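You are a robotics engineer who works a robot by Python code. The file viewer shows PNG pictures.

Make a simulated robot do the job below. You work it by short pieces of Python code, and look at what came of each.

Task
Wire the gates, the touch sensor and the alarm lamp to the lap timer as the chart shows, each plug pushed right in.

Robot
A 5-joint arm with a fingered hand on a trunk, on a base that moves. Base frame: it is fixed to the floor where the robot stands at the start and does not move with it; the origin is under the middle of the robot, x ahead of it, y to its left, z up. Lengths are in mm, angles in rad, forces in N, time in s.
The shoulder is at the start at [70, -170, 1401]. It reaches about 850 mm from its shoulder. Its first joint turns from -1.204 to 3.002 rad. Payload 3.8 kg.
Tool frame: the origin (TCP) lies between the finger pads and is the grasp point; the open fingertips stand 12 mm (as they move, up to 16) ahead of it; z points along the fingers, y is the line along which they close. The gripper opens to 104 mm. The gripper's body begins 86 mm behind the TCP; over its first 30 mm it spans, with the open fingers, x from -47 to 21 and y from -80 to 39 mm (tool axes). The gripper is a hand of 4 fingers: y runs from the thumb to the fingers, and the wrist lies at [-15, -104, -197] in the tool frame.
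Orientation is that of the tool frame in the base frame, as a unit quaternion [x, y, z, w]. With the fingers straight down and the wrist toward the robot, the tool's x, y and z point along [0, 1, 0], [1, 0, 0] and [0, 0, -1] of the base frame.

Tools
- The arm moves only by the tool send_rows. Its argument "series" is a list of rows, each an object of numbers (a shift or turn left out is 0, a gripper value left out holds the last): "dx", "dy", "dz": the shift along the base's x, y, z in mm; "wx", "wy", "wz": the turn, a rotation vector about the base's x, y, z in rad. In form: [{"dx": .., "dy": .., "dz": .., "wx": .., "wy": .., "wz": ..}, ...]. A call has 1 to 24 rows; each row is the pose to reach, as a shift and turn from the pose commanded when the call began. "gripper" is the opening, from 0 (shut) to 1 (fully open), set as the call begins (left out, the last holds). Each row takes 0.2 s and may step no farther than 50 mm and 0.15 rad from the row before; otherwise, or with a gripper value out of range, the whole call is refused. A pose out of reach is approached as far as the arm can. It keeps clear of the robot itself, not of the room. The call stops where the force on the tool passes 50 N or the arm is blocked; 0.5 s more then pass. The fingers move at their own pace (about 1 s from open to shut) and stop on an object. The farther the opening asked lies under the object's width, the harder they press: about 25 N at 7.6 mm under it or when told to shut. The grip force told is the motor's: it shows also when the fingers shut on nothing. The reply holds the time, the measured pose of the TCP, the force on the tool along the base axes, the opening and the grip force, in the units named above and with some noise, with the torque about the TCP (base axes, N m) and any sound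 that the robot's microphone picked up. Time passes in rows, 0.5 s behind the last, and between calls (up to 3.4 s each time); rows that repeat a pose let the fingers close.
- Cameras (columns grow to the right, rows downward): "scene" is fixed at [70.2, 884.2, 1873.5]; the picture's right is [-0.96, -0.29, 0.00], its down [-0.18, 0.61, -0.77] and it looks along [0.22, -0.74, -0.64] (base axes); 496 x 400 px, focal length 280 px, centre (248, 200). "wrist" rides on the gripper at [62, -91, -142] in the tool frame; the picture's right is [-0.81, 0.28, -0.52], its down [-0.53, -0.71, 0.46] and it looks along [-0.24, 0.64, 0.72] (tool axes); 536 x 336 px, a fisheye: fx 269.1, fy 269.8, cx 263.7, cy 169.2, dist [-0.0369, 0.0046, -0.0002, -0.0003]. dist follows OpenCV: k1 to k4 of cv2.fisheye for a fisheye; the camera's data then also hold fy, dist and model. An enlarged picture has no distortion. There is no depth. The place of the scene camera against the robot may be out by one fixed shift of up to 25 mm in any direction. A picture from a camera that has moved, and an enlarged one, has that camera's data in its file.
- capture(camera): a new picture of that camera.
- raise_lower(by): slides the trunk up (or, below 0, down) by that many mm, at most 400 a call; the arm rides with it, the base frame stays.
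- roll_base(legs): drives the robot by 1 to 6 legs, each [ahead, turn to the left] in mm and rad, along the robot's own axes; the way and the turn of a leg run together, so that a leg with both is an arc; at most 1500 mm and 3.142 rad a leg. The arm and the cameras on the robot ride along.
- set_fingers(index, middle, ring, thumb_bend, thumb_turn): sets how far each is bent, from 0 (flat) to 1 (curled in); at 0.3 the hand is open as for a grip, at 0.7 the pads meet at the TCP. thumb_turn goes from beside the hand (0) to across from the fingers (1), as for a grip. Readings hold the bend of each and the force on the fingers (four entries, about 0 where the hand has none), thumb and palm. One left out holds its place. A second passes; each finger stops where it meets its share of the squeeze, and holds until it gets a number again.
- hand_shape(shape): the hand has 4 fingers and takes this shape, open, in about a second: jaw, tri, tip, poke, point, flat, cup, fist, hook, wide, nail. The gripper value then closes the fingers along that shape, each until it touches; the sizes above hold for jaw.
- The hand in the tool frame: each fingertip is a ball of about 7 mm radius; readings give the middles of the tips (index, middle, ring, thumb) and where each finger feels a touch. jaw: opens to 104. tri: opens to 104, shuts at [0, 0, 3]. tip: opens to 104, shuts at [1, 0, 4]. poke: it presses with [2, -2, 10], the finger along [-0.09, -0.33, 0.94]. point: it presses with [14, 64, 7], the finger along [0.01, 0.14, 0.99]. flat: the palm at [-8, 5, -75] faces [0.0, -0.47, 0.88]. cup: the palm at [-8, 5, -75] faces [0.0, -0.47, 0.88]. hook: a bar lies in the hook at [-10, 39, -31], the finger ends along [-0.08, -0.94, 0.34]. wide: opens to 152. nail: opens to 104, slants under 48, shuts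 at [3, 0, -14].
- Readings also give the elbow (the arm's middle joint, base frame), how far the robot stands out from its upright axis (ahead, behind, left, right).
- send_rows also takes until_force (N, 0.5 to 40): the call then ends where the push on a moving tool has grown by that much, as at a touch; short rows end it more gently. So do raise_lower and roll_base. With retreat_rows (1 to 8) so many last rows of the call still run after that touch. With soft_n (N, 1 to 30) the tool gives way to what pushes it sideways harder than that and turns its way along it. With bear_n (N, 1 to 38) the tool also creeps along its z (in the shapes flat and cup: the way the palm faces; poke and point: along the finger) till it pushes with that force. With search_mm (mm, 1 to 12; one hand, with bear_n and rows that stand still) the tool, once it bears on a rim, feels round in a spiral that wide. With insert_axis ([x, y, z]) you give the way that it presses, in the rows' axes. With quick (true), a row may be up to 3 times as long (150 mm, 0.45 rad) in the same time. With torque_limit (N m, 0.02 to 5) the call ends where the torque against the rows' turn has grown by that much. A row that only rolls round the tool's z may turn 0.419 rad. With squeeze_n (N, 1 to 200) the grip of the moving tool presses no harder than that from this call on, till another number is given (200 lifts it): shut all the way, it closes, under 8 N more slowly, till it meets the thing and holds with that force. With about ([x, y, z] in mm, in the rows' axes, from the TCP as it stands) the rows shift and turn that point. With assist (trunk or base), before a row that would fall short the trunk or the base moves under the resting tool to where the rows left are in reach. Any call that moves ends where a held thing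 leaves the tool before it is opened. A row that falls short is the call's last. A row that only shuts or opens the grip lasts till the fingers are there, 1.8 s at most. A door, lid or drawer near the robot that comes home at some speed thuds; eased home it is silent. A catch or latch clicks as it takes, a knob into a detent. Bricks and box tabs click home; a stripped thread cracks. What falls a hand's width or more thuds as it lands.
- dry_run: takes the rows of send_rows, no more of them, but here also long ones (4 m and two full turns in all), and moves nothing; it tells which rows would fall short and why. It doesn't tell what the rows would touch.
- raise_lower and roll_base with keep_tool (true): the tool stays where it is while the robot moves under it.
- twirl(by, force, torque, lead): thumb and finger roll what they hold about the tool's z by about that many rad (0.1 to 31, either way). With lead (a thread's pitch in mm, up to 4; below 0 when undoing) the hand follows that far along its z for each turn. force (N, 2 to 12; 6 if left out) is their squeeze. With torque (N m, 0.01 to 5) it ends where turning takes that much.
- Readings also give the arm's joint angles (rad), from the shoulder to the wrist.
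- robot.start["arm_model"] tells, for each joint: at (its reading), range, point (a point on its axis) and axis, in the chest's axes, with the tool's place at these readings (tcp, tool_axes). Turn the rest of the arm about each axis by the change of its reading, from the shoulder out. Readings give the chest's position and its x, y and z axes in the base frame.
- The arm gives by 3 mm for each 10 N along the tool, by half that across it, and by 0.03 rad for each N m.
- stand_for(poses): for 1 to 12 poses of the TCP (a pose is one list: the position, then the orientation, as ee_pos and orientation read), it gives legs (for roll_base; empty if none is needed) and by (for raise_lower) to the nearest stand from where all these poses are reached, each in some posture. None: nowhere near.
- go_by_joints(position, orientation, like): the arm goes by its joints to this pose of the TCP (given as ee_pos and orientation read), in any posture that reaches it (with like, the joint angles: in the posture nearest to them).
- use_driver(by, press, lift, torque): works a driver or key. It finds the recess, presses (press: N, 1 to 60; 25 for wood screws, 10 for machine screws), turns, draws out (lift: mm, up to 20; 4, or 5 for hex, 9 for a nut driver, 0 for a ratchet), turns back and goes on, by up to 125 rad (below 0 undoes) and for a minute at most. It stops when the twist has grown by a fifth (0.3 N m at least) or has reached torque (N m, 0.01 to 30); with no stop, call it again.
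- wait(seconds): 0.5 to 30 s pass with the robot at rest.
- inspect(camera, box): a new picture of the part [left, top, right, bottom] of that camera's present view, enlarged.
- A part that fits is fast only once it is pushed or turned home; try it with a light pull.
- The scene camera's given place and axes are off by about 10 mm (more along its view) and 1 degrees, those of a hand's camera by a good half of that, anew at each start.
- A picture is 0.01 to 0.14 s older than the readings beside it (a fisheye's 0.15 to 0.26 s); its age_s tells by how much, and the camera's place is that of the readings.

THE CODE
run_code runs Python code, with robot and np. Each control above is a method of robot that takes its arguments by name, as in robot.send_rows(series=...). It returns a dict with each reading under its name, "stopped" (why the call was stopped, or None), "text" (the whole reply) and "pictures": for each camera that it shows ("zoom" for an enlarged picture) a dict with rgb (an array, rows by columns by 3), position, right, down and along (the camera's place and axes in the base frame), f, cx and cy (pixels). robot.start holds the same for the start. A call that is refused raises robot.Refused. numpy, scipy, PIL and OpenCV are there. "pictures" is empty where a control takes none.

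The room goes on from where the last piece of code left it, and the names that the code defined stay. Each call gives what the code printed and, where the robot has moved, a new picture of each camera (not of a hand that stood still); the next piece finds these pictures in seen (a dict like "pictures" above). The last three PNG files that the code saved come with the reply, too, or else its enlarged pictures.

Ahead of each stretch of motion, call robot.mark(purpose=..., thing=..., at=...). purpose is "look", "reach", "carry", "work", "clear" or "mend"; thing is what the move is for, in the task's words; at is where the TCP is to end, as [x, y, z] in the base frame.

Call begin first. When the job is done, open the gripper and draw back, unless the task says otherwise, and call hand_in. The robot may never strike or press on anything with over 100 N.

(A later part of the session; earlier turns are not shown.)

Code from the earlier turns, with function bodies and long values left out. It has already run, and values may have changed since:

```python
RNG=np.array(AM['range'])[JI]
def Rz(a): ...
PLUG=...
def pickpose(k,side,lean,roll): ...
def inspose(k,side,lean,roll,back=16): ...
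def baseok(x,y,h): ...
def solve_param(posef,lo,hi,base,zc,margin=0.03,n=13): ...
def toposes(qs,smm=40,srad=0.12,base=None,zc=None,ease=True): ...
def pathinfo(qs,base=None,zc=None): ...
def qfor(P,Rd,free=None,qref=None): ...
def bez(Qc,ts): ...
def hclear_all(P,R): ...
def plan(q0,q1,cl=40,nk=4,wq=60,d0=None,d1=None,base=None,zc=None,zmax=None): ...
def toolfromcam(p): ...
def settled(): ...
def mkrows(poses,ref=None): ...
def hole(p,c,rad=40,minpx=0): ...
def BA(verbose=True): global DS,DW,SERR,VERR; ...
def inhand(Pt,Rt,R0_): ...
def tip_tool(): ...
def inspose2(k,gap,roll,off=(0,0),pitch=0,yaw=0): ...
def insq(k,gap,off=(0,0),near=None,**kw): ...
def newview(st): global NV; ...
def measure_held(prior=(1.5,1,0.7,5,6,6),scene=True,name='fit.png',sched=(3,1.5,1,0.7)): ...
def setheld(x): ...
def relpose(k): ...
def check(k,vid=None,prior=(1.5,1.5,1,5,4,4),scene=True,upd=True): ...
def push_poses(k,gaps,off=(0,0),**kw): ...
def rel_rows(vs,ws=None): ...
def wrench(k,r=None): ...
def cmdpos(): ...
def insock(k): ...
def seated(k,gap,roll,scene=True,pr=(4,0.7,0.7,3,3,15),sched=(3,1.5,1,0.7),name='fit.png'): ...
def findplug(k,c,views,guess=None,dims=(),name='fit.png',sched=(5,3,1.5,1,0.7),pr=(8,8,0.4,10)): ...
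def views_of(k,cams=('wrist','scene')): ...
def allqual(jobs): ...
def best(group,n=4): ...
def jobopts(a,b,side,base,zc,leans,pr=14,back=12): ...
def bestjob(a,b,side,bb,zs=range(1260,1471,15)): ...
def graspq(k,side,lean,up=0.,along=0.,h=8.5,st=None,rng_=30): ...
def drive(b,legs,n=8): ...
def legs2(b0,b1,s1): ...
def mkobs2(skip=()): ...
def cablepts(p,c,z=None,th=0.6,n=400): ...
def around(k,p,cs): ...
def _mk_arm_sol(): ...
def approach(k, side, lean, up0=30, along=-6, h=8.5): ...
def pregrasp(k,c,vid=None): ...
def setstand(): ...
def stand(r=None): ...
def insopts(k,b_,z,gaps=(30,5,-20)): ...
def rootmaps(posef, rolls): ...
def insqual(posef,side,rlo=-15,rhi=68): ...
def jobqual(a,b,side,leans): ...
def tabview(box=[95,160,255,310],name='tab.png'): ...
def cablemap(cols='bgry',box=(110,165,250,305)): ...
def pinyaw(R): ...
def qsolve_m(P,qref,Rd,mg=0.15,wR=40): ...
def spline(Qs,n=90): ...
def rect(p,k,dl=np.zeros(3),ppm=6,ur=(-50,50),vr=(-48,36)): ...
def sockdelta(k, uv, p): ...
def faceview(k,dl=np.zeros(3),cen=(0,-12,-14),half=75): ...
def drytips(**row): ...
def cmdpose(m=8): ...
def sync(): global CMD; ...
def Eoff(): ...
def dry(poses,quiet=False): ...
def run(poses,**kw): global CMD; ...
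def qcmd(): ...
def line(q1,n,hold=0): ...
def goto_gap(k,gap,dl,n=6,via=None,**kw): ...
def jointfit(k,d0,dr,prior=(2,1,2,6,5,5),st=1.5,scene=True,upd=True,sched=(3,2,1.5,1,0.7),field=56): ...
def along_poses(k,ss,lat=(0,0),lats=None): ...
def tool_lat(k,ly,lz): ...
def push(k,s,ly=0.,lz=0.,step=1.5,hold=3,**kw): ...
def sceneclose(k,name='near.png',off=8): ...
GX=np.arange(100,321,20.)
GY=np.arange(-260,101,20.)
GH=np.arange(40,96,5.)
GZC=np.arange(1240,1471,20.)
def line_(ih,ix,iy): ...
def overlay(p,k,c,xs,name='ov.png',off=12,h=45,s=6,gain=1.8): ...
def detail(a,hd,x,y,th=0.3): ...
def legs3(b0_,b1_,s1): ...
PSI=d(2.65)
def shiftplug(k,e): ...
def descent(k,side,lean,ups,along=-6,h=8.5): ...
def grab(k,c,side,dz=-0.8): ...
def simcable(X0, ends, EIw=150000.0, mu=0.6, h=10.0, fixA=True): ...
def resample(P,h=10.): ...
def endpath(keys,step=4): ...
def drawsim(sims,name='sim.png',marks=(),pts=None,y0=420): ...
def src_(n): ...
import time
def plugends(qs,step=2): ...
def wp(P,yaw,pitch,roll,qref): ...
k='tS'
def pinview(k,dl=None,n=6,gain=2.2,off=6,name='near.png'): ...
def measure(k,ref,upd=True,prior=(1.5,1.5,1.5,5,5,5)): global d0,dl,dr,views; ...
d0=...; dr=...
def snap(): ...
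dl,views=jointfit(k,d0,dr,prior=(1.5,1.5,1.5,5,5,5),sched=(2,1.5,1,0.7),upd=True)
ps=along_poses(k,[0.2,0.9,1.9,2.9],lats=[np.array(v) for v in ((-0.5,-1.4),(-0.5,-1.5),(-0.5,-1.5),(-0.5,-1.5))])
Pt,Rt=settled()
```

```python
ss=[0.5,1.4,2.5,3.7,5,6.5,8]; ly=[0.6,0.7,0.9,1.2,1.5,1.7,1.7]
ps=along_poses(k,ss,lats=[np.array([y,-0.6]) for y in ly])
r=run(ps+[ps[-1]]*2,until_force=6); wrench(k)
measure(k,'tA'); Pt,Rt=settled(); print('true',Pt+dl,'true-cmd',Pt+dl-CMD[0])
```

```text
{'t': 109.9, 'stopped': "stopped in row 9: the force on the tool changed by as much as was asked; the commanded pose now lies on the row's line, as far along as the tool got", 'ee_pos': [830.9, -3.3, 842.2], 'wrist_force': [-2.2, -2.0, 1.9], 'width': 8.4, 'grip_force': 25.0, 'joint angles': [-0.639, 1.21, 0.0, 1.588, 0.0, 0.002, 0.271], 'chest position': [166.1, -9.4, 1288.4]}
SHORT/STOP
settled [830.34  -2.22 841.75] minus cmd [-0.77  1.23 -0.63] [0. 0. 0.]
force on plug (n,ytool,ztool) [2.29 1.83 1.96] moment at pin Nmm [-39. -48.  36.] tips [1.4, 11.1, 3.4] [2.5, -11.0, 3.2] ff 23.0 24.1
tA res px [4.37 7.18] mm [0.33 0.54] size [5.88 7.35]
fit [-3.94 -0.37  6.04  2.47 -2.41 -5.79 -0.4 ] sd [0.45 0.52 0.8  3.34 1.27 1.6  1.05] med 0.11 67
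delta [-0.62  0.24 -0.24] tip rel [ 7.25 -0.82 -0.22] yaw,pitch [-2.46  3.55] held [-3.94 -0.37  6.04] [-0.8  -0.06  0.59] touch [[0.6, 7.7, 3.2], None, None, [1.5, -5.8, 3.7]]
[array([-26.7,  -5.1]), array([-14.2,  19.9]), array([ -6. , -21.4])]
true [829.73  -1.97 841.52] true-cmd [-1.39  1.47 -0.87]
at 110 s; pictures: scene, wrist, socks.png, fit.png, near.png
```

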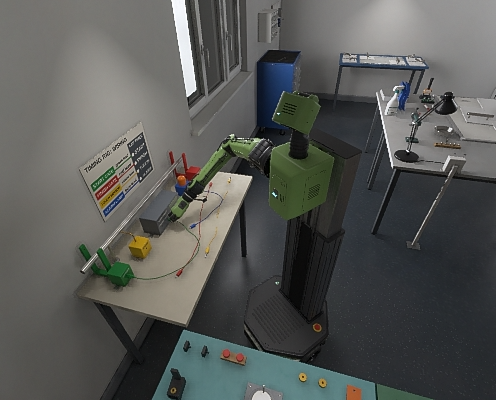

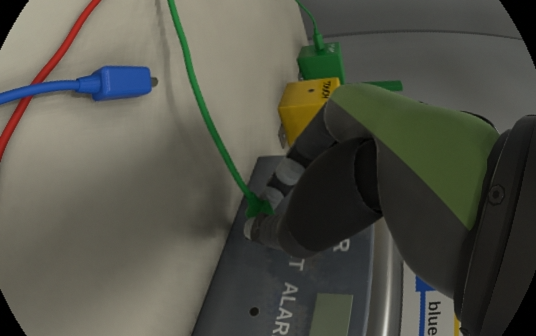

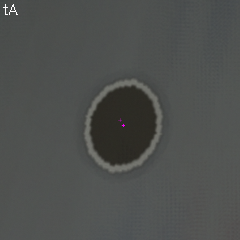

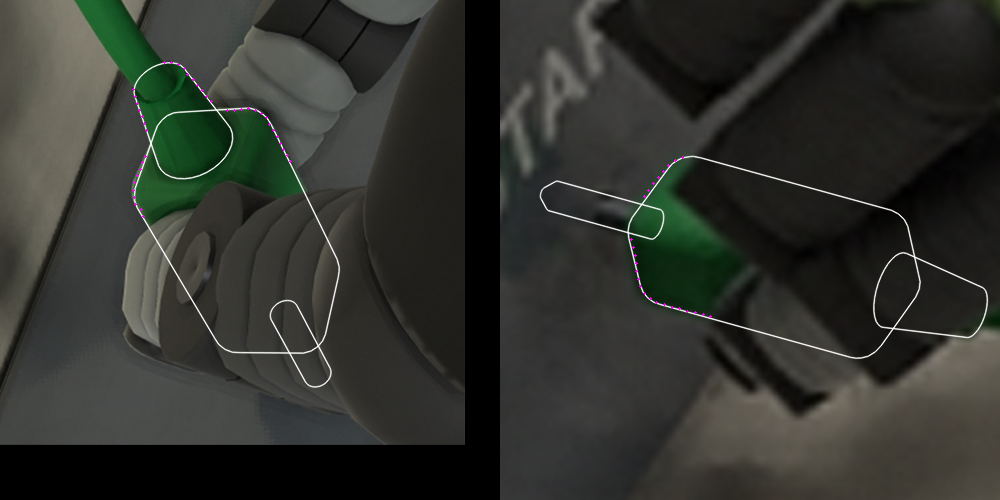

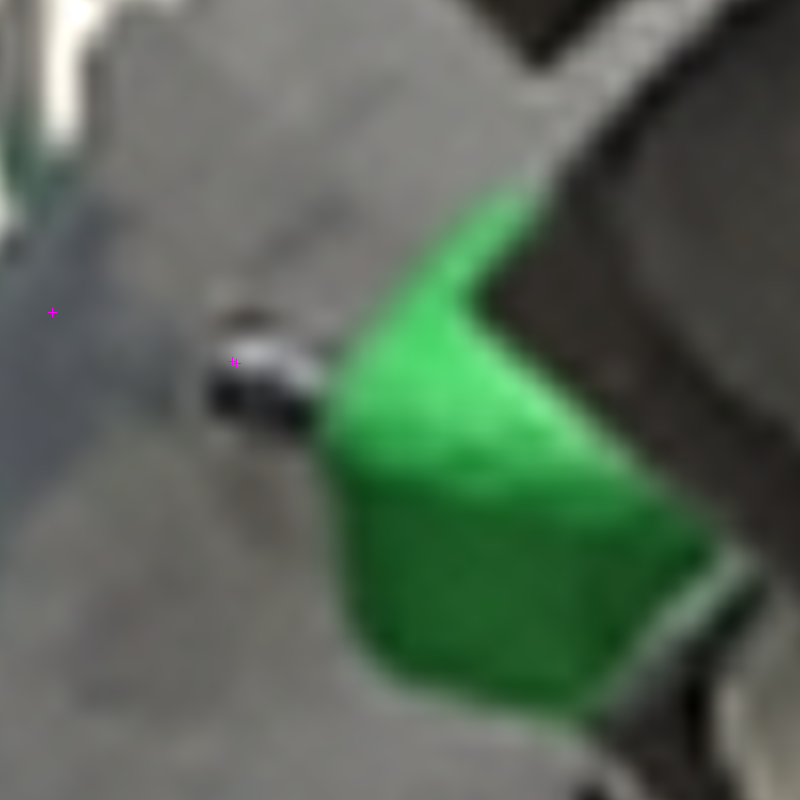

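```python
l=tool_lat(k,-1,0),tool_lat(k,0,-1); print(l)
ss=[0.6,1.6,2.9,4.2,5.5]; lt=[tool_lat(k,a,b) for a,b in ((-1.3,-1.1),(-1.9,-1.6),(-2.1,-1.7),(-2.3,-1.7),(-2.4,-1.7))]
ps=along_poses(k,ss,lats=lt); r=run(ps+[ps[-1]]*2); wrench(k); print([l for l in r['text'].split('\n') if 'mean' in l])
measure(k,'tA')
```

```text
(array([-1.  , -0.03]), array([-0.03,  1.  ]))
{'t': 111.3, 'stopped': None, 'ee_pos': [832.4, -5.2, 843.6], 'wrist_force': [-8.8, -0.8, -0.3], 'width': 8.5, 'grip_force': 25.3, 'joint angles': [-0.646, 1.23, 0.0, 1.585, 0.0, 0.009, 0.29], 'chest position': [166.4, -10.1, 1287.8]}
settled [832.31  -3.52 843.19] minus cmd [-4.41  2.13 -0.81] [-0.25  0.28  0.17]
force on plug (n,ytool,ztool) [ 8.83  0.4  -0.29] moment at pin Nmm [-15. -42.  16.] tips [1.4, 11.1, 3.4] [2.5, -11.0, 3.2] ff 24.0 24.5
['mean force: [-8.55, -1.22, 0.21]']
tA res px [-13.5   12.74] mm [-1.02  0.96] size [5.82 7.32]
fit [-3.16 -0.23  6.13  1.22  2.8   0.12 -0.2 ] sd [0.43 0.53 0.8  3.4  1.24 1.62 1.08] med 0.07 60
delta [-0.13  1.01  0.83] tip rel [ 9.18 -1.21  0.13] yaw,pitch [-2.25  0.47] held [-3.16 -0.23  6.13] [-0.77 -0.07  0.63] touch [[0.6, 8.1, 3.2], None, None, [1.4, -5.5, 2.8]]
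[array([-26.7,  -5.1]), array([-14.2,  19.9]), array([ -6. , -21.4])]
at 111 s; pictures: scene, wrist, socks.png, fit.png, near.png
```

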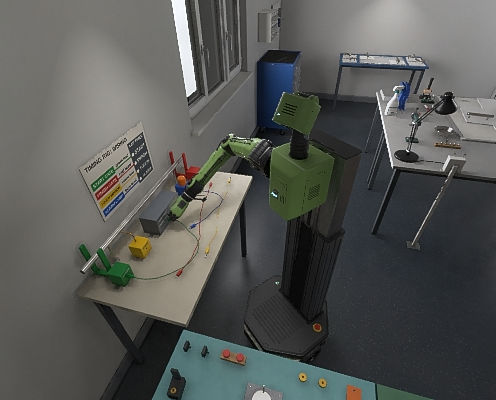

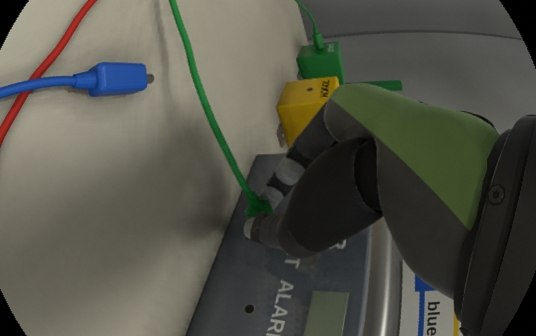

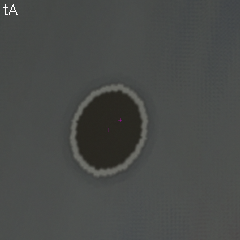

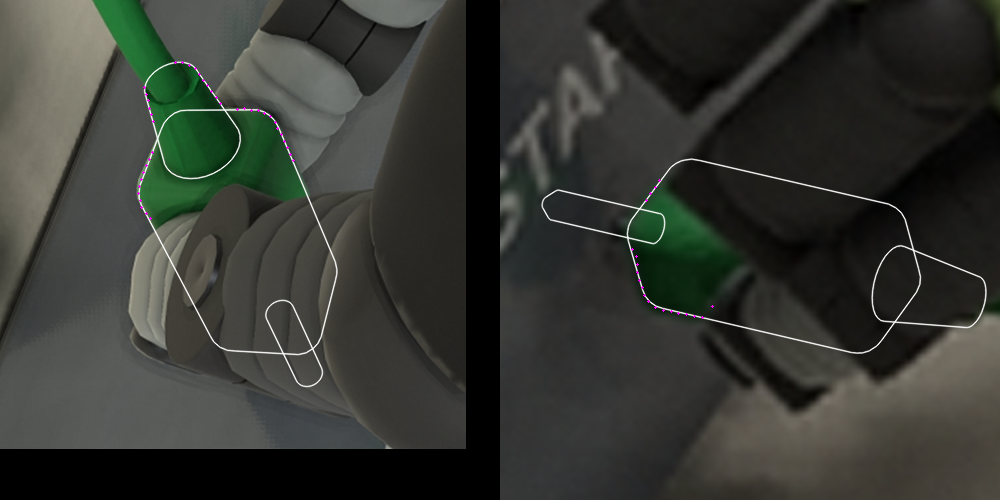

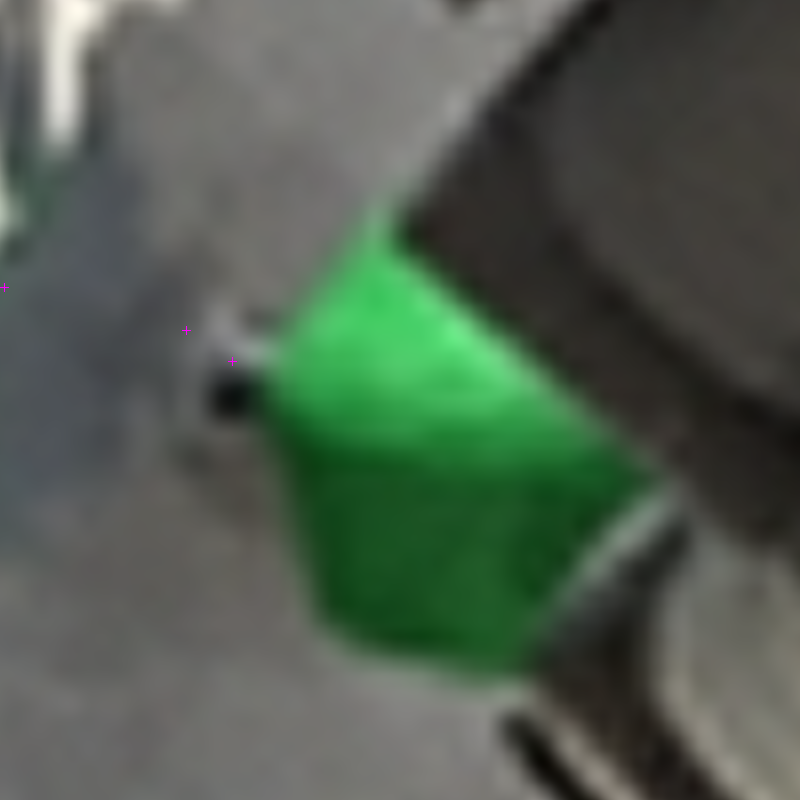

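```python
r=push(k,5.8,ly=-0.9,step=1.3,hold=2)
measure(k,'tA')
```

```text
{'t': 112.8, 'stopped': None, 'ee_pos': [838.1, -4.4, 844.5], 'wrist_force': [-10.6, 0.5, 0.1], 'width': 8.5, 'grip_force': 24.9, 'joint angles': [-0.621, 1.204, 0.0, 1.541, 0.0, 0.068, 0.283], 'chest position': [166.6, -8.2, 1288.6]}
settled [838.35  -3.22 844.72] minus cmd [-4.21  3.14  0.75] [0.23 0.11 0.31]
heard: snap
force on plug (n,ytool,ztool) [10.57 -0.99  0.03] moment at pin Nmm [ 10. -29. -30.] tips [1.2, 12.5, 2.6] [1.7, -10.4, 3.6] ff 25.0 23.9
mean force: [-10.55, 0.39, 0.66]
tA res px [15.36  8.76] mm [1.13 0.64] size [5.78 7.22]
fit [-3.18 -0.11  5.89  0.01  0.65  1.54 -0.35] sd [0.43 0.53 0.79 3.11 1.18 1.5  1.07] med 0.08 67
delta [-0.88  0.14 -0.98] tip rel [14.34 -0.96 -0.19] yaw,pitch [-0.58 -0.06] held [-3.18 -0.11  5.89] [-0.76 -0.04  0.64] touch [[0.4, 7.5, 2.9], None, None, [0.7, -5.7, 3.3]]
[array([-26.7,  -5.1]), array([-14.2,  19.9]), array([ -6. , -21.4])]
at 113 s; pictures: scene, wrist, socks.png, fit.png, near.png
```

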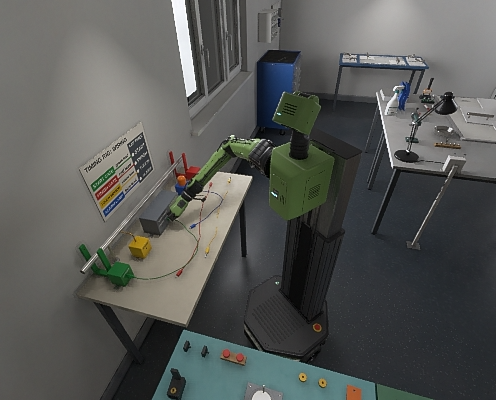

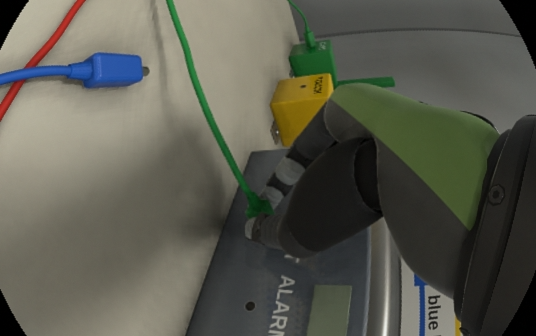

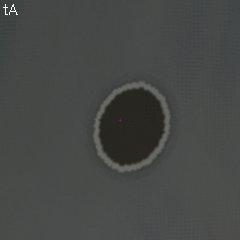

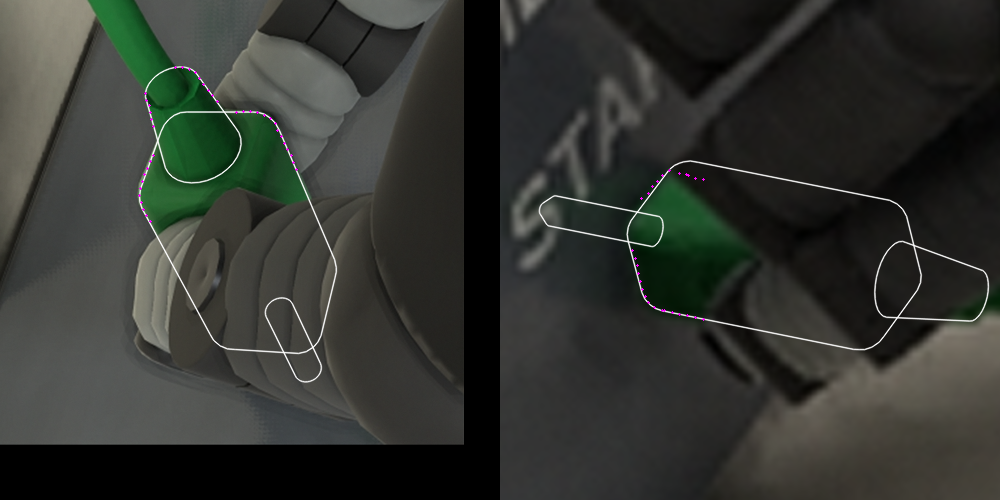

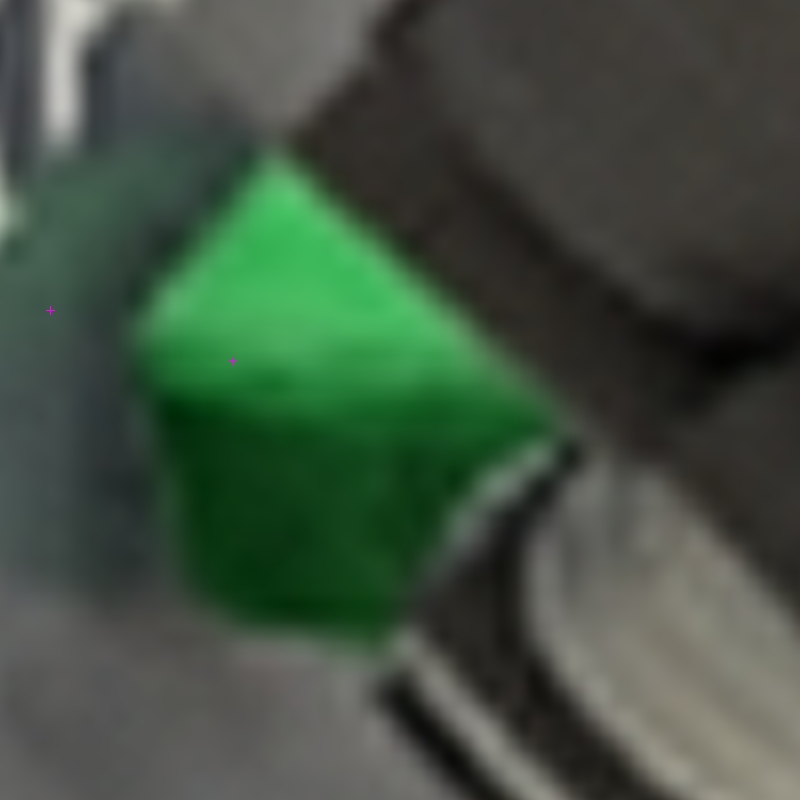

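```python
robot.mark(purpose='work',thing='light pull on the green plug in the timer START socket',at=(CMD[0]-Rz(PSI)[:,0]*9).round().tolist())
r=push(k,-9,ly=1.2,step=3,hold=2)
measure(k,'tA')
```

```text
{'t': 114.0, 'stopped': None, 'ee_pos': [835.6, -6.3, 844.2], 'wrist_force': [4.0, 1.4, -2.3], 'width': 8.4, 'grip_force': 24.9, 'joint angles': [-0.644, 1.225, 0.0, 1.588, 0.0, -0.009, 0.281], 'chest position': [169.8, -9.2, 1289.8]}
settled [836.29  -5.77 843.3 ] minus cmd [ 2.78 -0.31 -0.76] [ 0.13  0.04 -0.31]
force on plug (n,ytool,ztool) [-4.06 -1.17 -2.32] moment at pin Nmm [ -5.  83. -85.] tips [1.6, 12.1, 3.4] [-2.5, -10.4, 2.9] ff 22.3 21.7
mean force: [3.93, 0.99, -2.26]
tA res px [ 1.22 26.07] mm [0.09 1.97] size [5.8  7.24]
fit [-5.06 -0.02  5.97 -3.59  0.63  3.63  0.15] sd [0.43 0.5  0.77 2.85 1.04 1.31 1.07] med 0.1 73
delta [-0.5   1.58 -0.49] tip rel [14.06 -0.59 -0.36] yaw,pitch [ 2.38 -0.81] held [-5.06 -0.02  5.97] [-0.75  0.02  0.66] touch [[1.7, 8.3, 3.7], None, None, [-1.1, -6.5, 2.7]]
[array([-26.7,  -5.1]), array([-14.2,  19.9]), array([ -6. , -21.4])]
at 114 s; pictures: scene, wrist, socks.png, fit.png, near.png
```

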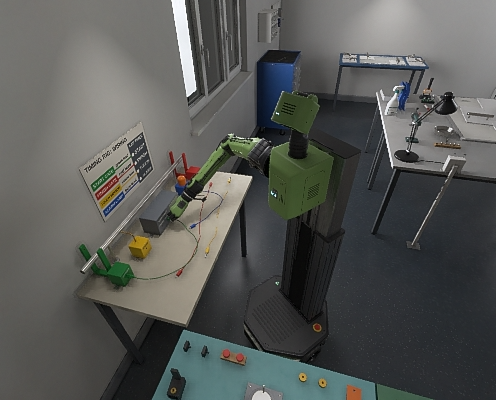

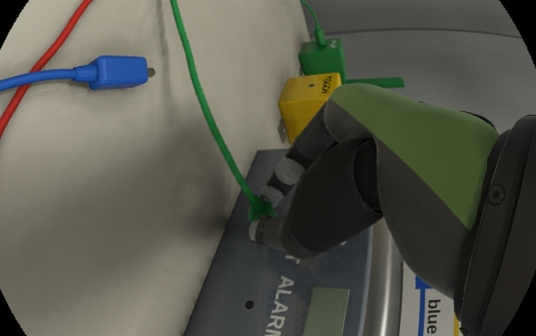

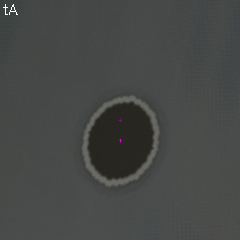

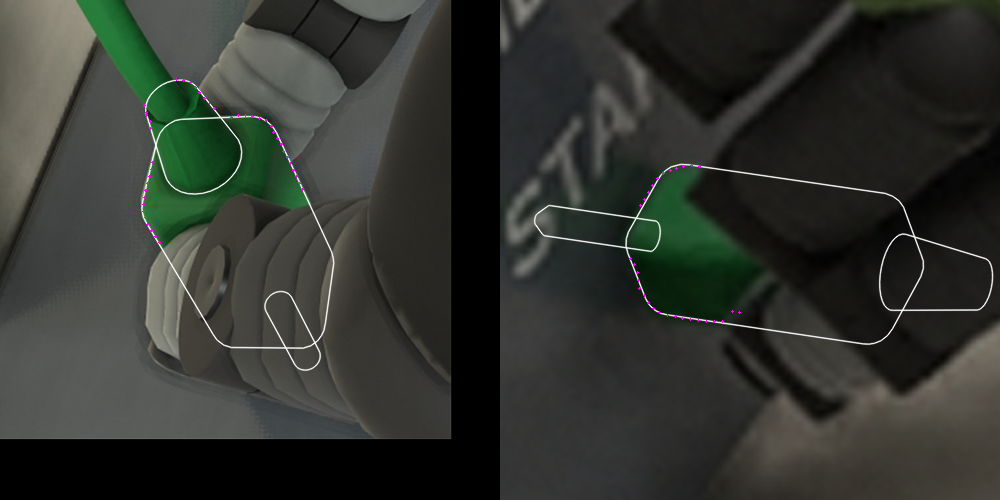

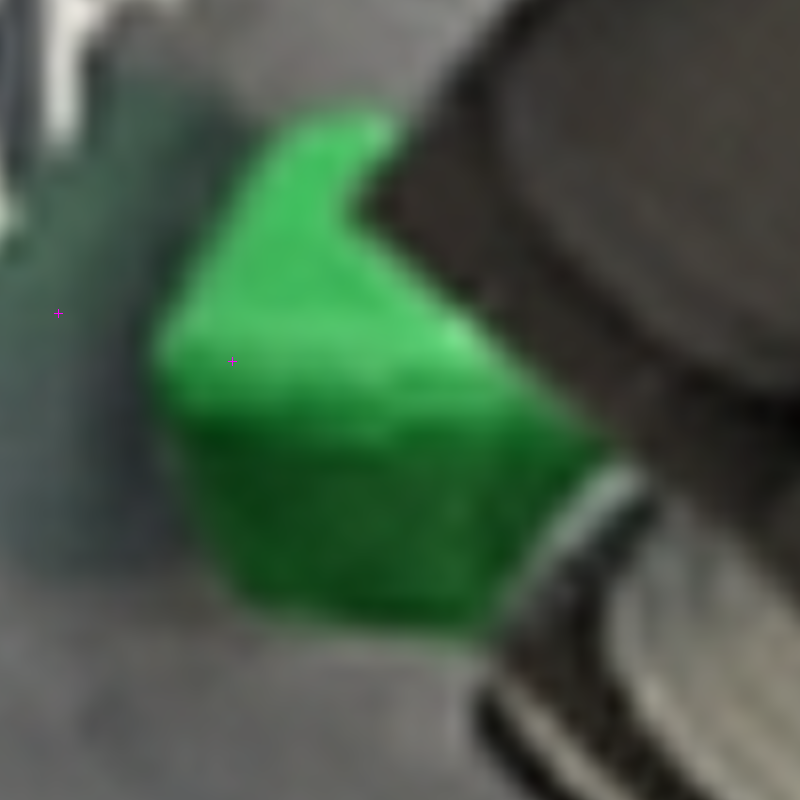

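```python
tabview(); CM=cablemap()
print(PLUG)
x,D=findplug('bL','b',views_of('bL'),guess=([722,-27],68),pr=(10,10,0.4,20),sched=(8,5,3,1.5,1,0.7))
```

```text
{'gL': ([807.9, 154.1], 92.7), 'gR': ([np.float64(801.3859227259103), np.float64(-192.80966685241242)], np.float64(-80.40890342090523)), 'rL': ([np.float64(648.2900896322765), np.float64(273.0217304642484)], np.float64(101.90864445343313)), 'rR': ([782, -398], -82), 'bL': ([np.float64(716.5527589862633), np.float64(-23.85916275038112)], np.float64(87.85420334211514)), 'bR': ([np.float64(744.8917180899974), np.float64(-80.46692760849794)], np.float64(-87.65048917242657)), 'yL': ([np.float64(576.0162564544478), np.float64(110.04109996106146)], np.float64(100.91853994151407)), 'yR': ([682, -463], -79), 'gR2': ([np.float64(802.0726868928675), np.float64(-196.14629267274188)], np.float64(-78.95100054733352)), 'bL2': ([722, -55], 92), 'yR2': ([682, -463], -79), 'yL2': ([577, 108], 102), 'tmp': ([np.float64(720.8670141178759), np.float64(404.29536265614666)], np.float64(102.9541416729924)), '_': (array([ 802.89, -194.22]), -79.0)}
fit [722.74 -18.92 807.62  62.11] sd [0.08 0.17 0.19 0.24] med 0.28 254
at 114 s; pictures: tab.png, map.png, fit.png
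```

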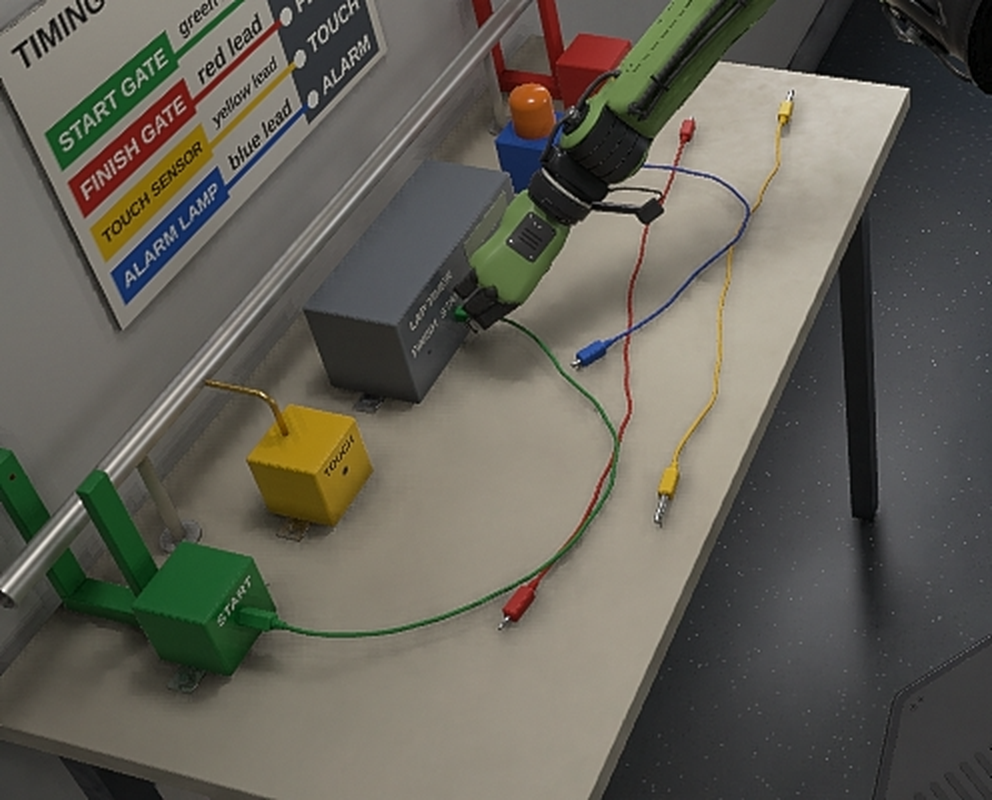

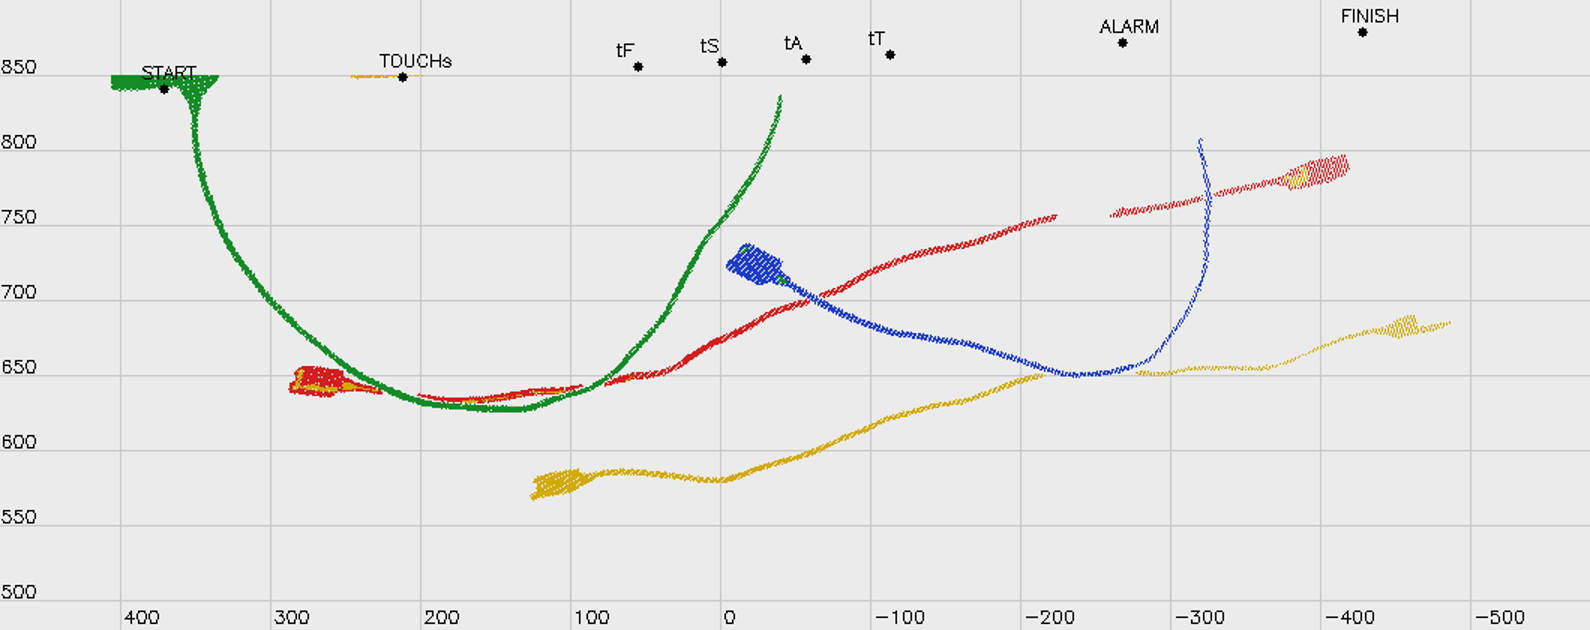

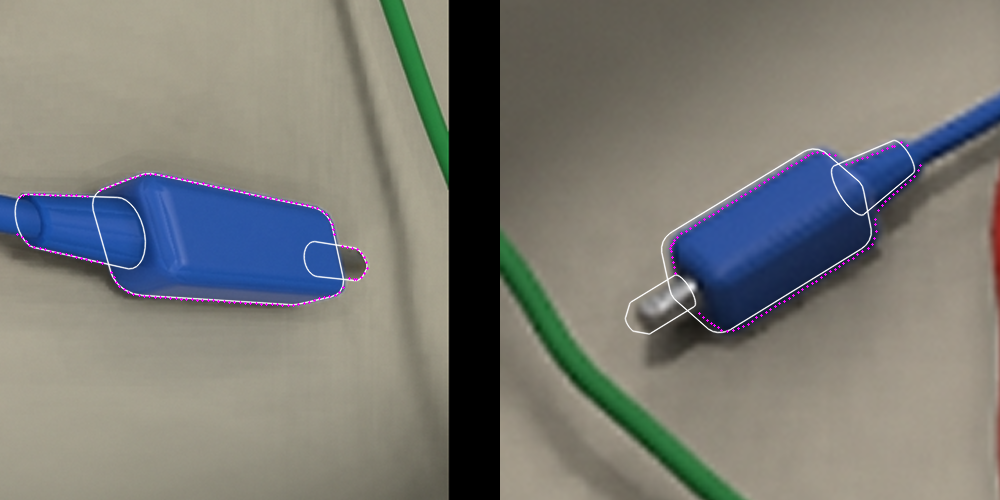

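```python
x,D=findplug('rL','r',views_of('rL',('scene',)),guess=([645,268],85),pr=(10,10,0.2,20),sched=(8,5,3,1.5,1,0.7),name='fit2.png')
PLUG['bL']=([721.5,-19.8],62.3)
base,zc=stand(); print(base,zc)
def mg(q): return np.minimum(q-RNG[:,0],RNG[:,1]-q).min()
def jobtab(a,b,side,zs,leans,bs=None,gaps=(30,5,-16)):
    bs=bs or stand()[0]
    for z_ in zs:
        row=[]
        for l in leans:
            s=solve_param(lambda r:pickpose(a,side,l,r),-22,22,bs,z_,n=9)
            if not s: continue
            s.sort(key=lambda t:abs(t[0])); ins=[]
            for g_ in gaps:
                t=solve_param(lambda r:inspose(b,side,l,r,g_+36),*sorted((-25*side,70*side)),bs,z_,n=15); t.sort(key=lambda t:abs(t[0]-15*side)); ins.append(t[0] if t else None)
            if all(i is not None for i in ins): row.append(f'l{l}: pick {s[0][0]:.0f} m{mg(s[0][1]):.2f} ins '+'/'.join(f'{i[0]:.0f}' for i in ins)+f' m{min(mg(i[1]) for i in ins):.2f}')
        if row: print(a,z_,' | '.join(row))
jobtab('bL','tA',1,range(1280,1481,25),(10,18,26,34))
jobtab('rL','tF',1,range(1280,1481,25),(10,18,26,34))
jobtab('yL','TOUCHs',1,range(1280,1481,25),(10,18,26,34),gaps=(30,5,-30))
```

```text
fit [643.09 272.02 808.85  83.13] sd [0.23 0.4  0.2  1.03] med 0.07 115
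(167.2, -8.7, 0.925) 1289.8
bL 1280 l26: pick 5 m0.42 ins -2/-1/-1 m0.08 | l34: pick 18 m0.13 ins 4/4/4 m0.19
bL 1305 l18: pick 1 m0.54 ins -4/-3/-3 m0.07 | l26: pick 6 m0.48 ins 1/1/1 m0.17 | l34: pick 14 m0.38 ins 7/6/6 m0.21
bL 1330 l10: pick 1 m0.64 ins -5/-4/-3 m0.08 | l18: pick 3 m0.62 ins -2/-1/-1 m0.16 | l26: pick 7 m0.53 ins 3/3/3 m0.26 | l34: pick 14 m0.45 ins 9/9/8 m0.18
bL 1355 l10: pick 3 m0.73 ins -3/-3/-2 m0.17 | l18: pick 5 m0.65 ins -0/0/1 m0.25 | l26: pick 8 m0.58 ins 5/5/5 m0.35 | l34: pick 14 m0.52 ins 12/11/11 m0.16
bL 1380 l10: pick 4 m0.77 ins -2/-1/-0 m0.26 | l18: pick 6 m0.69 ins 2/2/3 m0.34 | l26: pick 9 m0.62 ins 7/7/7 m0.35 | l34: pick 14 m0.58 ins 15/14/13 m0.14
bL 1405 l10: pick 6 m0.80 ins -0/1/2 m0.36 | l18: pick 7 m0.73 ins 4/4/5 m0.44 | l26: pick 10 m0.67 ins 9/9/9 m0.34 | l34: pick 14 m0.63 ins 18/17/16 m0.13
bL 1430 l10: pick 7 m0.84 ins 2/3/4 m0.46 | l18: pick 8 m0.78 ins 6/6/6 m0.50 | l26: pick 11 m0.73 ins 12/11/11 m0.33 | l34: pick 14 m0.69 ins 20/19/19 m0.12
bL 1455 l10: pick 8 m0.89 ins 4/5/6 m0.57 | l18: pick 9 m0.83 ins 8/8/9 m0.50 | l26: pick 12 m0.78 ins 14/14/14 m0.33 | l34: pick 15 m0.75 ins 23/22/21 m0.12
bL 1480 l18: pick 10 m0.88 ins 10/10/11 m0.50 | l26: pick 12 m0.84 ins 16/16/16 m0.33 | l34: pick 15 m0.82 ins 26/24/24 m0.13
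rL 1280 l26: pick 16 m0.57 ins 14/13/13 m0.11 | l34: pick 14 m0.58 ins 20/19/19 m0.23
rL 1305 l18: pick 20 m0.55 ins 10/10/10 m0.09 | l26: pick 17 m0.56 ins 15/15/14 m0.20 | l34: pick 15 m0.57 ins 22/21/20 m0.21
rL 1330 l18: pick 20 m0.54 ins 11/11/11 m0.18 | l26: pick 17 m0.55 ins 17/16/16 m0.29 | l34: pick 15 m0.56 ins 24/23/22 m0.19
rL 1355 l18: pick 21 m0.54 ins 12/12/12 m0.27 | l26: pick 18 m0.55 ins 18/18/17 m0.36 | l34: pick 16 m0.55 ins 26/25/24 m0.17
rL 1380 l18: pick 21 m0.53 ins 14/14/14 m0.36 | l26: pick 18 m0.54 ins 20/19/19 m0.35 | l34: pick 16 m0.55 ins 28/27/26 m0.16
rL 1405 l18: pick 21 m0.53 ins 15/15/15 m0.46 | l26: pick 19 m0.53 ins 22/21/20 m0.34 | l34: pick 17 m0.54 ins 30/29/28 m0.15
rL 1430 l18: pick 22 m0.52 ins 17/17/17 m0.50 | l26: pick 19 m0.53 ins 23/23/22 m0.33 | l34: pick 17 m0.53 ins 32/31/30 m0.14
rL 1455 l26: pick 19 m0.52 ins 25/24/24 m0.33 | l34: pick 17 m0.52 ins 35/33/32 m0.14
rL 1480 l26: pick 20 m0.51 ins 27/26/26 m0.33 | l34: pick 17 m0.52 ins 36/35/34 m0.14
yL 1280 l10: pick 7 m0.26 ins 23/22/23 m0.08 | l18: pick 3 m0.26 ins 28/27/27 m0.17 | l26: pick 2 m0.29 ins 34/33/32 m0.29 | l34: pick 2 m0.34 ins 43/41/39 m0.18
yL 1305 l10: pick 8 m0.34 ins 23/23/23 m0.17 | l18: pick 4 m0.34 ins 28/28/27 m0.25 | l26: pick 2 m0.38 ins 35/34/33 m0.34 | l34: pick 2 m0.43 ins 44/42/40 m0.16
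yL 1330 l10: pick 9 m0.42 ins 24/23/24 m0.25 | l18: pick 5 m0.43 ins 29/28/28 m0.34 | l26: pick 3 m0.46 ins 36/35/33 m0.33 | l34: pick 1 m0.52 ins 45/43/41 m0.15
yL 1355 l10: pick 10 m0.51 ins 24/24/24 m0.34 | l18: pick 6 m0.52 ins 30/29/28 m0.43 | l26: pick 3 m0.56 ins 37/36/34 m0.32 | l34: pick 1 m0.56 ins 47/45/42 m0.14
yL 1380 l10: pick 11 m0.61 ins 25/25/25 m0.44 | l18: pick 6 m0.62 ins 30/30/29 m0.47 | l26: pick 3 m0.63 ins 38/37/35 m0.32 | l34: pick 1 m0.59 ins 48/46/44 m0.13
yL 1405 l18: pick 7 m0.69 ins 31/31/30 m0.46 | l26: pick 3 m0.66 ins 39/38/36 m0.31 | l34: pick 0 m0.62 ins 49/47/45 m0.13
yL 1430 l18: pick 7 m0.67 ins 32/32/32 m0.46 | l26: pick 3 m0.69 ins 40/39/38 m0.31 | l34: pick -0 m0.66 ins 50/48/46 m0.13
yL 1455 l26: pick 4 m0.66 ins 41/40/39 m0.31 | l34: pick -0 m0.67 ins 51/49/47 m0.13
at 114 s; pictures: fit2.png
```

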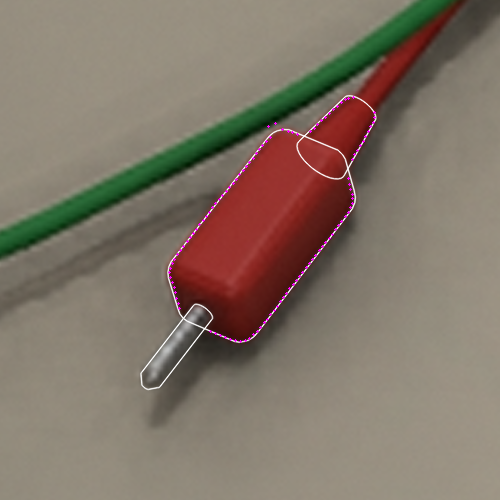

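```python
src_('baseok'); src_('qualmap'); print(GH,GX,GY,GZC)
def jobsc(a,b,side,bs,z_,leans,gaps=(25,-16)):
    best=None
    for l in leans:
        s=solve_param(lambda r:pickpose(a,side,l,r),-22,22,bs,z_,n=5)
        if not s: continue
        s.sort(key=lambda t:abs(t[0])); ins=[]
        for g_ in gaps:
            t=solve_param(lambda r:inspose(b,side,l,r,g_+36),*sorted((-20*side,60*side)),bs,z_,n=7); t.sort(key=lambda t:abs(t[0]-15*side)); ins.append(t[0] if t else None)
        if any(i is None for i in ins): continue
        m=min([mg(s[0][1])]+[mg(i[1]) for i in ins]); sc=min(m,0.35)*40-abs(s[0][0])-abs(ins[0][0]-ins[1][0])*0.3
        if best is None or sc>best[0]: best=(round(sc,1),l,round(s[0][0]),round(ins[0][0]),round(ins[1][0]),round(m,2))
    return best
t0=time.time()
for s_,t_ in ((0,0),(0,0.15),(0,0.3),(0,-0.15),(60,0),(120,0),(60,0.15),(120,0.15),(120,0.3),(-60,0),(60,0.3),(0,0.45)):
    bs=drive(base,[[s_,t_]])[-1]
    print(s_,t_,np.round(bs,2),baseok(*bs),[jobsc(a,b,1,bs,1360,(20,26)) for a,b in (('bL','tA'),('rL','tF'),('yL','TOUCHs'))])
print(time.time()-t0)
```

```text
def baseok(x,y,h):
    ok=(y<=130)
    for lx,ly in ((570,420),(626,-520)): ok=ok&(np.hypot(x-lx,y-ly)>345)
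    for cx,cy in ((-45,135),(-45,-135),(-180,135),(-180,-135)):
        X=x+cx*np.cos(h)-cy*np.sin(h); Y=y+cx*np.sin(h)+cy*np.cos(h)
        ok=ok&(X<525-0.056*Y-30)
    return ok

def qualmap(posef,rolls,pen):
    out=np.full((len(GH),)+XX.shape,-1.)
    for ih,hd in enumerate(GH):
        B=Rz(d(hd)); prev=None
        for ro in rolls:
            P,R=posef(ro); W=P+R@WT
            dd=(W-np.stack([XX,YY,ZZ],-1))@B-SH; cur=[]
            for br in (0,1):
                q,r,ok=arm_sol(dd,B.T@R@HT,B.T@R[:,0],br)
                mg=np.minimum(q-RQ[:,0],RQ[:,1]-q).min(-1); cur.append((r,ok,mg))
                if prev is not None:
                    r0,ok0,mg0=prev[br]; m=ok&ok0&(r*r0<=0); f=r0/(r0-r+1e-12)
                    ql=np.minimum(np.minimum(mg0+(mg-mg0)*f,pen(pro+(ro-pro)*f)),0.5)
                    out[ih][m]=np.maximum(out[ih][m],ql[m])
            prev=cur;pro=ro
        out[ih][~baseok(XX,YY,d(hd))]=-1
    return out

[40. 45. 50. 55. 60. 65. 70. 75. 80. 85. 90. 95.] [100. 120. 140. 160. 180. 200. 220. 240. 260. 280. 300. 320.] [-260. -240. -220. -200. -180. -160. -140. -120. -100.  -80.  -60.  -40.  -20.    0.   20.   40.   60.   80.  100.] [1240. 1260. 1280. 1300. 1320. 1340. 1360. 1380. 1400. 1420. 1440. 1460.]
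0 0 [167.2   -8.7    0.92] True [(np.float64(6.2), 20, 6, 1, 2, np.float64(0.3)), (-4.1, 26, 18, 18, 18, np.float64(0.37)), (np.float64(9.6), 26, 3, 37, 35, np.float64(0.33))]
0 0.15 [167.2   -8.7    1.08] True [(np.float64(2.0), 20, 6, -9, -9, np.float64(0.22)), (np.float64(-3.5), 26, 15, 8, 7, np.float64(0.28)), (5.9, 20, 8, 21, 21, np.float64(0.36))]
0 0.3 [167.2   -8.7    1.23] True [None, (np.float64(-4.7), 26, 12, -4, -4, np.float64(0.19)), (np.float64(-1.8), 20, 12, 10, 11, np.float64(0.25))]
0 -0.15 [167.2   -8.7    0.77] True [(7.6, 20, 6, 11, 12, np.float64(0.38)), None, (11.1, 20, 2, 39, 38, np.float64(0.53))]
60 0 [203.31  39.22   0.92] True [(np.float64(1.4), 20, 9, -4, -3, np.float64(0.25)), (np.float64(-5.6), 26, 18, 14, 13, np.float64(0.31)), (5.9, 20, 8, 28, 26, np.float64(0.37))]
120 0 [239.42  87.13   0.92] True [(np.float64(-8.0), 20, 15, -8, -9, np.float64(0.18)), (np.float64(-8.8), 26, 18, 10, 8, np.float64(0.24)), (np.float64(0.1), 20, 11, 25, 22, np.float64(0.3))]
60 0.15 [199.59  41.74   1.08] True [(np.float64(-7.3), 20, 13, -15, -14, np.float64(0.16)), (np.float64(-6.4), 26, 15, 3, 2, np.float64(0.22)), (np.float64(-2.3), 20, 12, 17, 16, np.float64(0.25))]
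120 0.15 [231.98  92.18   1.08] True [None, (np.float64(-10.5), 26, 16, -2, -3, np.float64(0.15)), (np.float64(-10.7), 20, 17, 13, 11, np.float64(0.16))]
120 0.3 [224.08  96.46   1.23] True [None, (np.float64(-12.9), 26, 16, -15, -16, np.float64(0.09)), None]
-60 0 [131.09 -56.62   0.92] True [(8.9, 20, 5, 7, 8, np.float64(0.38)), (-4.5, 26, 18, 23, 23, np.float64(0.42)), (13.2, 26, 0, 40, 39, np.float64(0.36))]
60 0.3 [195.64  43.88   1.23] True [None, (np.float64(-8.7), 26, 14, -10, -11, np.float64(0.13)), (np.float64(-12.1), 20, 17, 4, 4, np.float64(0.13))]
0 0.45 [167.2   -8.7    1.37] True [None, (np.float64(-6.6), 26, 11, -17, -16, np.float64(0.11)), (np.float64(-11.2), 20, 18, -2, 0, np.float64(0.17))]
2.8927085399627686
at 114 s; pictures: none, as the robot has not moved
```

```python
for dy_ in (0,4,8,12,16):
    PLUG['tmp']=(PLUG['rL'][0],PLUG['rL'][1]+dy_); print(dy_,[jobsc('tmp','tF',1,base,1360,(l,)) for l in (20,26,32)])
res=[]
for x_ in range(-20,261,40):
    for y_ in range(-120,131,50):
        for h_ in (0.6,0.75,0.9,1.05,1.2):
            if not baseok(x_,y_,h_): continue
            a=jobsc('rL','tF',1,(x_,y_,h_),1360,(26,))
            if a and a[0]>-1:
                b=jobsc('yL','TOUCHs',1,(x_,y_,h_),1360,(20,26)); c=jobsc('bL','tA',1,(x_,y_,h_),1360,(20,26)); res.append((a[0],x_,y_,h_,a,b,c))
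res.sort(key=lambda t:-t[0])
for t in res[:30]: print(t[1:4],*[None if u is None else tuple(float(v) for v in u) for u in t[4:]])
```

```text
0 [(np.float64(-7.1), 20, 20, 14, 14, np.float64(0.32)), (-4.1, 26, 18, 18, 18, np.float64(0.37)), (np.float64(-7.6), 32, 16, 24, 23, np.float64(0.23))]
4 [(np.float64(-5.0), 20, 18, 14, 14, np.float64(0.32)), (-1.5, 26, 15, 18, 18, np.float64(0.37)), (np.float64(-4.4), 32, 13, 24, 23, np.float64(0.23))]
8 [(np.float64(-2.7), 20, 16, 14, 14, np.float64(0.32)), (1.3, 26, 12, 18, 18, np.float64(0.37)), (np.float64(-1.0), 32, 10, 24, 23, np.float64(0.23))]
12 [(np.float64(-0.1), 20, 13, 14, 14, np.float64(0.32)), (4.6, 26, 9, 18, 18, np.float64(0.37)), (np.float64(3.0), 32, 6, 24, 23, np.float64(0.23))]
16 [(np.float64(2.8), 20, 10, 14, 14, np.float64(0.32)), (8.3, 26, 5, 18, 18, np.float64(0.37)), (np.float64(7.5), 32, 1, 24, 23, np.float64(0.23))]
(60, 130, 0.9) (12.1, 26.0, 1.0, 6.0, 8.0, 0.57) (13.1, 20.0, 0.0, 18.0, 21.0, 0.45) (11.5, 26.0, 1.0, -4.0, 0.0, 0.56)
(60, 130, 0.75) (12.0, 26.0, 1.0, 14.0, 17.0, 0.69) (3.8, 26.0, -10.0, 29.0, 30.0, 0.59) (9.8, 26.0, -3.0, 5.0, 8.0, 0.63)
(60, 130, 1.05) (11.1, 26.0, 2.0, -4.0, -1.0, 0.47) (-1.2, 20.0, 10.0, 9.0, 13.0, 0.23) None
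(60, 130, 0.6) (10.7, 26.0, 3.0, 22.0, 24.0, 0.54) None (7.1, 26.0, -6.0, 13.0, 16.0, 0.51)
(60, 80, 1.05) (10.3, 26.0, 3.0, 1.0, 4.0, 0.48) None (12.0, 20.0, 0.0, -11.0, -5.0, 0.44)
(60, 80, 0.9) (9.7, 26.0, 4.0, 10.0, 13.0, 0.57) (10.5, 26.0, -3.0, 26.0, 28.0, 0.52) (12.8, 26.0, 0.0, 0.0, 4.0, 0.58)
(60, 80, 1.2) (9.7, 26.0, 3.0, -10.0, -5.0, 0.4) (-12.6, 26.0, 18.0, 7.0, 11.0, 0.15) None
(100, 130, 0.9) (9.5, 26.0, 4.0, 4.0, 6.0, 0.49) (10.5, 20.0, 3.0, 17.0, 18.0, 0.38) (11.7, 20.0, 1.0, -9.0, -5.0, 0.45)
(60, 30, 1.2) (9.3, 26.0, 3.0, -4.0, 0.0, 0.41) None None
(100, 130, 0.75) (9.3, 26.0, 4.0, 13.0, 15.0, 0.6) (8.7, 20.0, -5.0, 26.0, 26.0, 0.55) (13.2, 26.0, 0.0, 3.0, 5.0, 0.62)
(100, 130, 1.05) (8.6, 26.0, 5.0, -6.0, -4.0, 0.39) (-5.7, 20.0, 12.0, 7.0, 9.0, 0.18) (-3.0, 20.0, 9.0, -18.0, -15.0, 0.17)
(60, 30, 1.05) (8.4, 26.0, 5.0, 6.0, 9.0, 0.48) None (10.8, 20.0, -2.0, -7.0, -2.0, 0.54)
(60, 80, 0.75) (7.9, 26.0, 6.0, 19.0, 21.0, 0.61) (1.3, 26.0, -12.0, 34.0, 35.0, 0.4) (10.6, 26.0, -2.0, 9.0, 12.0, 0.67)
(100, 130, 0.6) (7.9, 26.0, 6.0, 21.0, 22.0, 0.51) (-0.8, 20.0, -15.0, 33.0, 33.0, 0.64) (10.2, 26.0, -3.0, 11.0, 13.0, 0.72)
(100, 80, 1.05) (7.8, 26.0, 6.0, -1.0, 1.0, 0.4) (6.0, 20.0, 7.0, 13.0, 14.0, 0.34) (7.5, 20.0, 4.0, -14.0, -11.0, 0.31)
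(100, 80, 0.9) (7.0, 26.0, 7.0, 9.0, 11.0, 0.5) (13.8, 26.0, 0.0, 26.0, 26.0, 0.46) (13.0, 20.0, 0.0, -4.0, -1.0, 0.5)
(100, 30, 1.2) (6.7, 26.0, 6.0, -6.0, -4.0, 0.34) (0.9, 20.0, 10.0, 8.0, 11.0, 0.29) (-13.8, 26.0, 17.0, -18.0, -15.0, 0.1)
(100, 80, 1.2) (6.7, 26.0, 6.0, -12.0, -9.0, 0.33) (-12.3, 20.0, 16.0, 2.0, 5.0, 0.12) None
(140, 130, 0.9) (6.7, 26.0, 7.0, 4.0, 4.0, 0.42) (7.0, 20.0, 6.0, 17.0, 17.0, 0.33) (6.8, 20.0, 6.0, -10.0, -8.0, 0.33)
(60, 30, 0.9) (6.4, 26.0, 7.0, 15.0, 18.0, 0.56) None (13.1, 26.0, 0.0, 5.0, 8.0, 0.58)
(140, 130, 0.75) (6.4, 26.0, 7.0, 13.0, 14.0, 0.52) (12.1, 20.0, -2.0, 26.0, 26.0, 0.48) (12.4, 20.0, 1.0, -1.0, 1.0, 0.5)
(100, 30, 1.05) (5.9, 26.0, 8.0, 5.0, 6.0, 0.41) (9.1, 26.0, 5.0, 22.0, 23.0, 0.37) (11.6, 20.0, 1.0, -10.0, -7.0, 0.42)
(60, -70, 1.2) (5.7, 26.0, 7.0, 7.0, 11.0, 0.41) None (10.7, 26.0, 2.0, -5.0, -1.0, 0.42)
(60, -20, 1.05) (5.7, 26.0, 7.0, 11.0, 14.0, 0.47) None (11.5, 26.0, 1.0, 0.0, 3.0, 0.48)
(20, 130, 1.05) (5.6, 26.0, -1.0, -1.0, 7.0, 0.23) None None
(100, -20, 1.2) (5.4, 26.0, 8.0, -1.0, 1.0, 0.34) None (11.4, 20.0, 2.0, -15.0, -12.0, 0.36)
(100, 130, 1.2) (5.2, 26.0, 7.0, -17.0, -14.0, 0.32) None None
(100, 80, 0.75) (5.1, 26.0, 9.0, 18.0, 19.0, 0.58) (7.3, 20.0, -7.0, 30.0, 31.0, 0.62) (13.2, 26.0, 0.0, 8.0, 9.0, 0.63)
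(140, 130, 0.6) (4.8, 26.0, 9.0, 21.0, 21.0, 0.47) (2.6, 20.0, -11.0, 34.0, 33.0, 0.57) (13.2, 26.0, 0.0, 10.0, 11.0, 0.64)
(140, 130, 1.05) (4.8, 26.0, 8.0, -7.0, -6.0, 0.32) (-9.2, 20.0, 15.0, 7.0, 8.0, 0.14) None
at 114 s; pictures: none, as the robot has not moved
```

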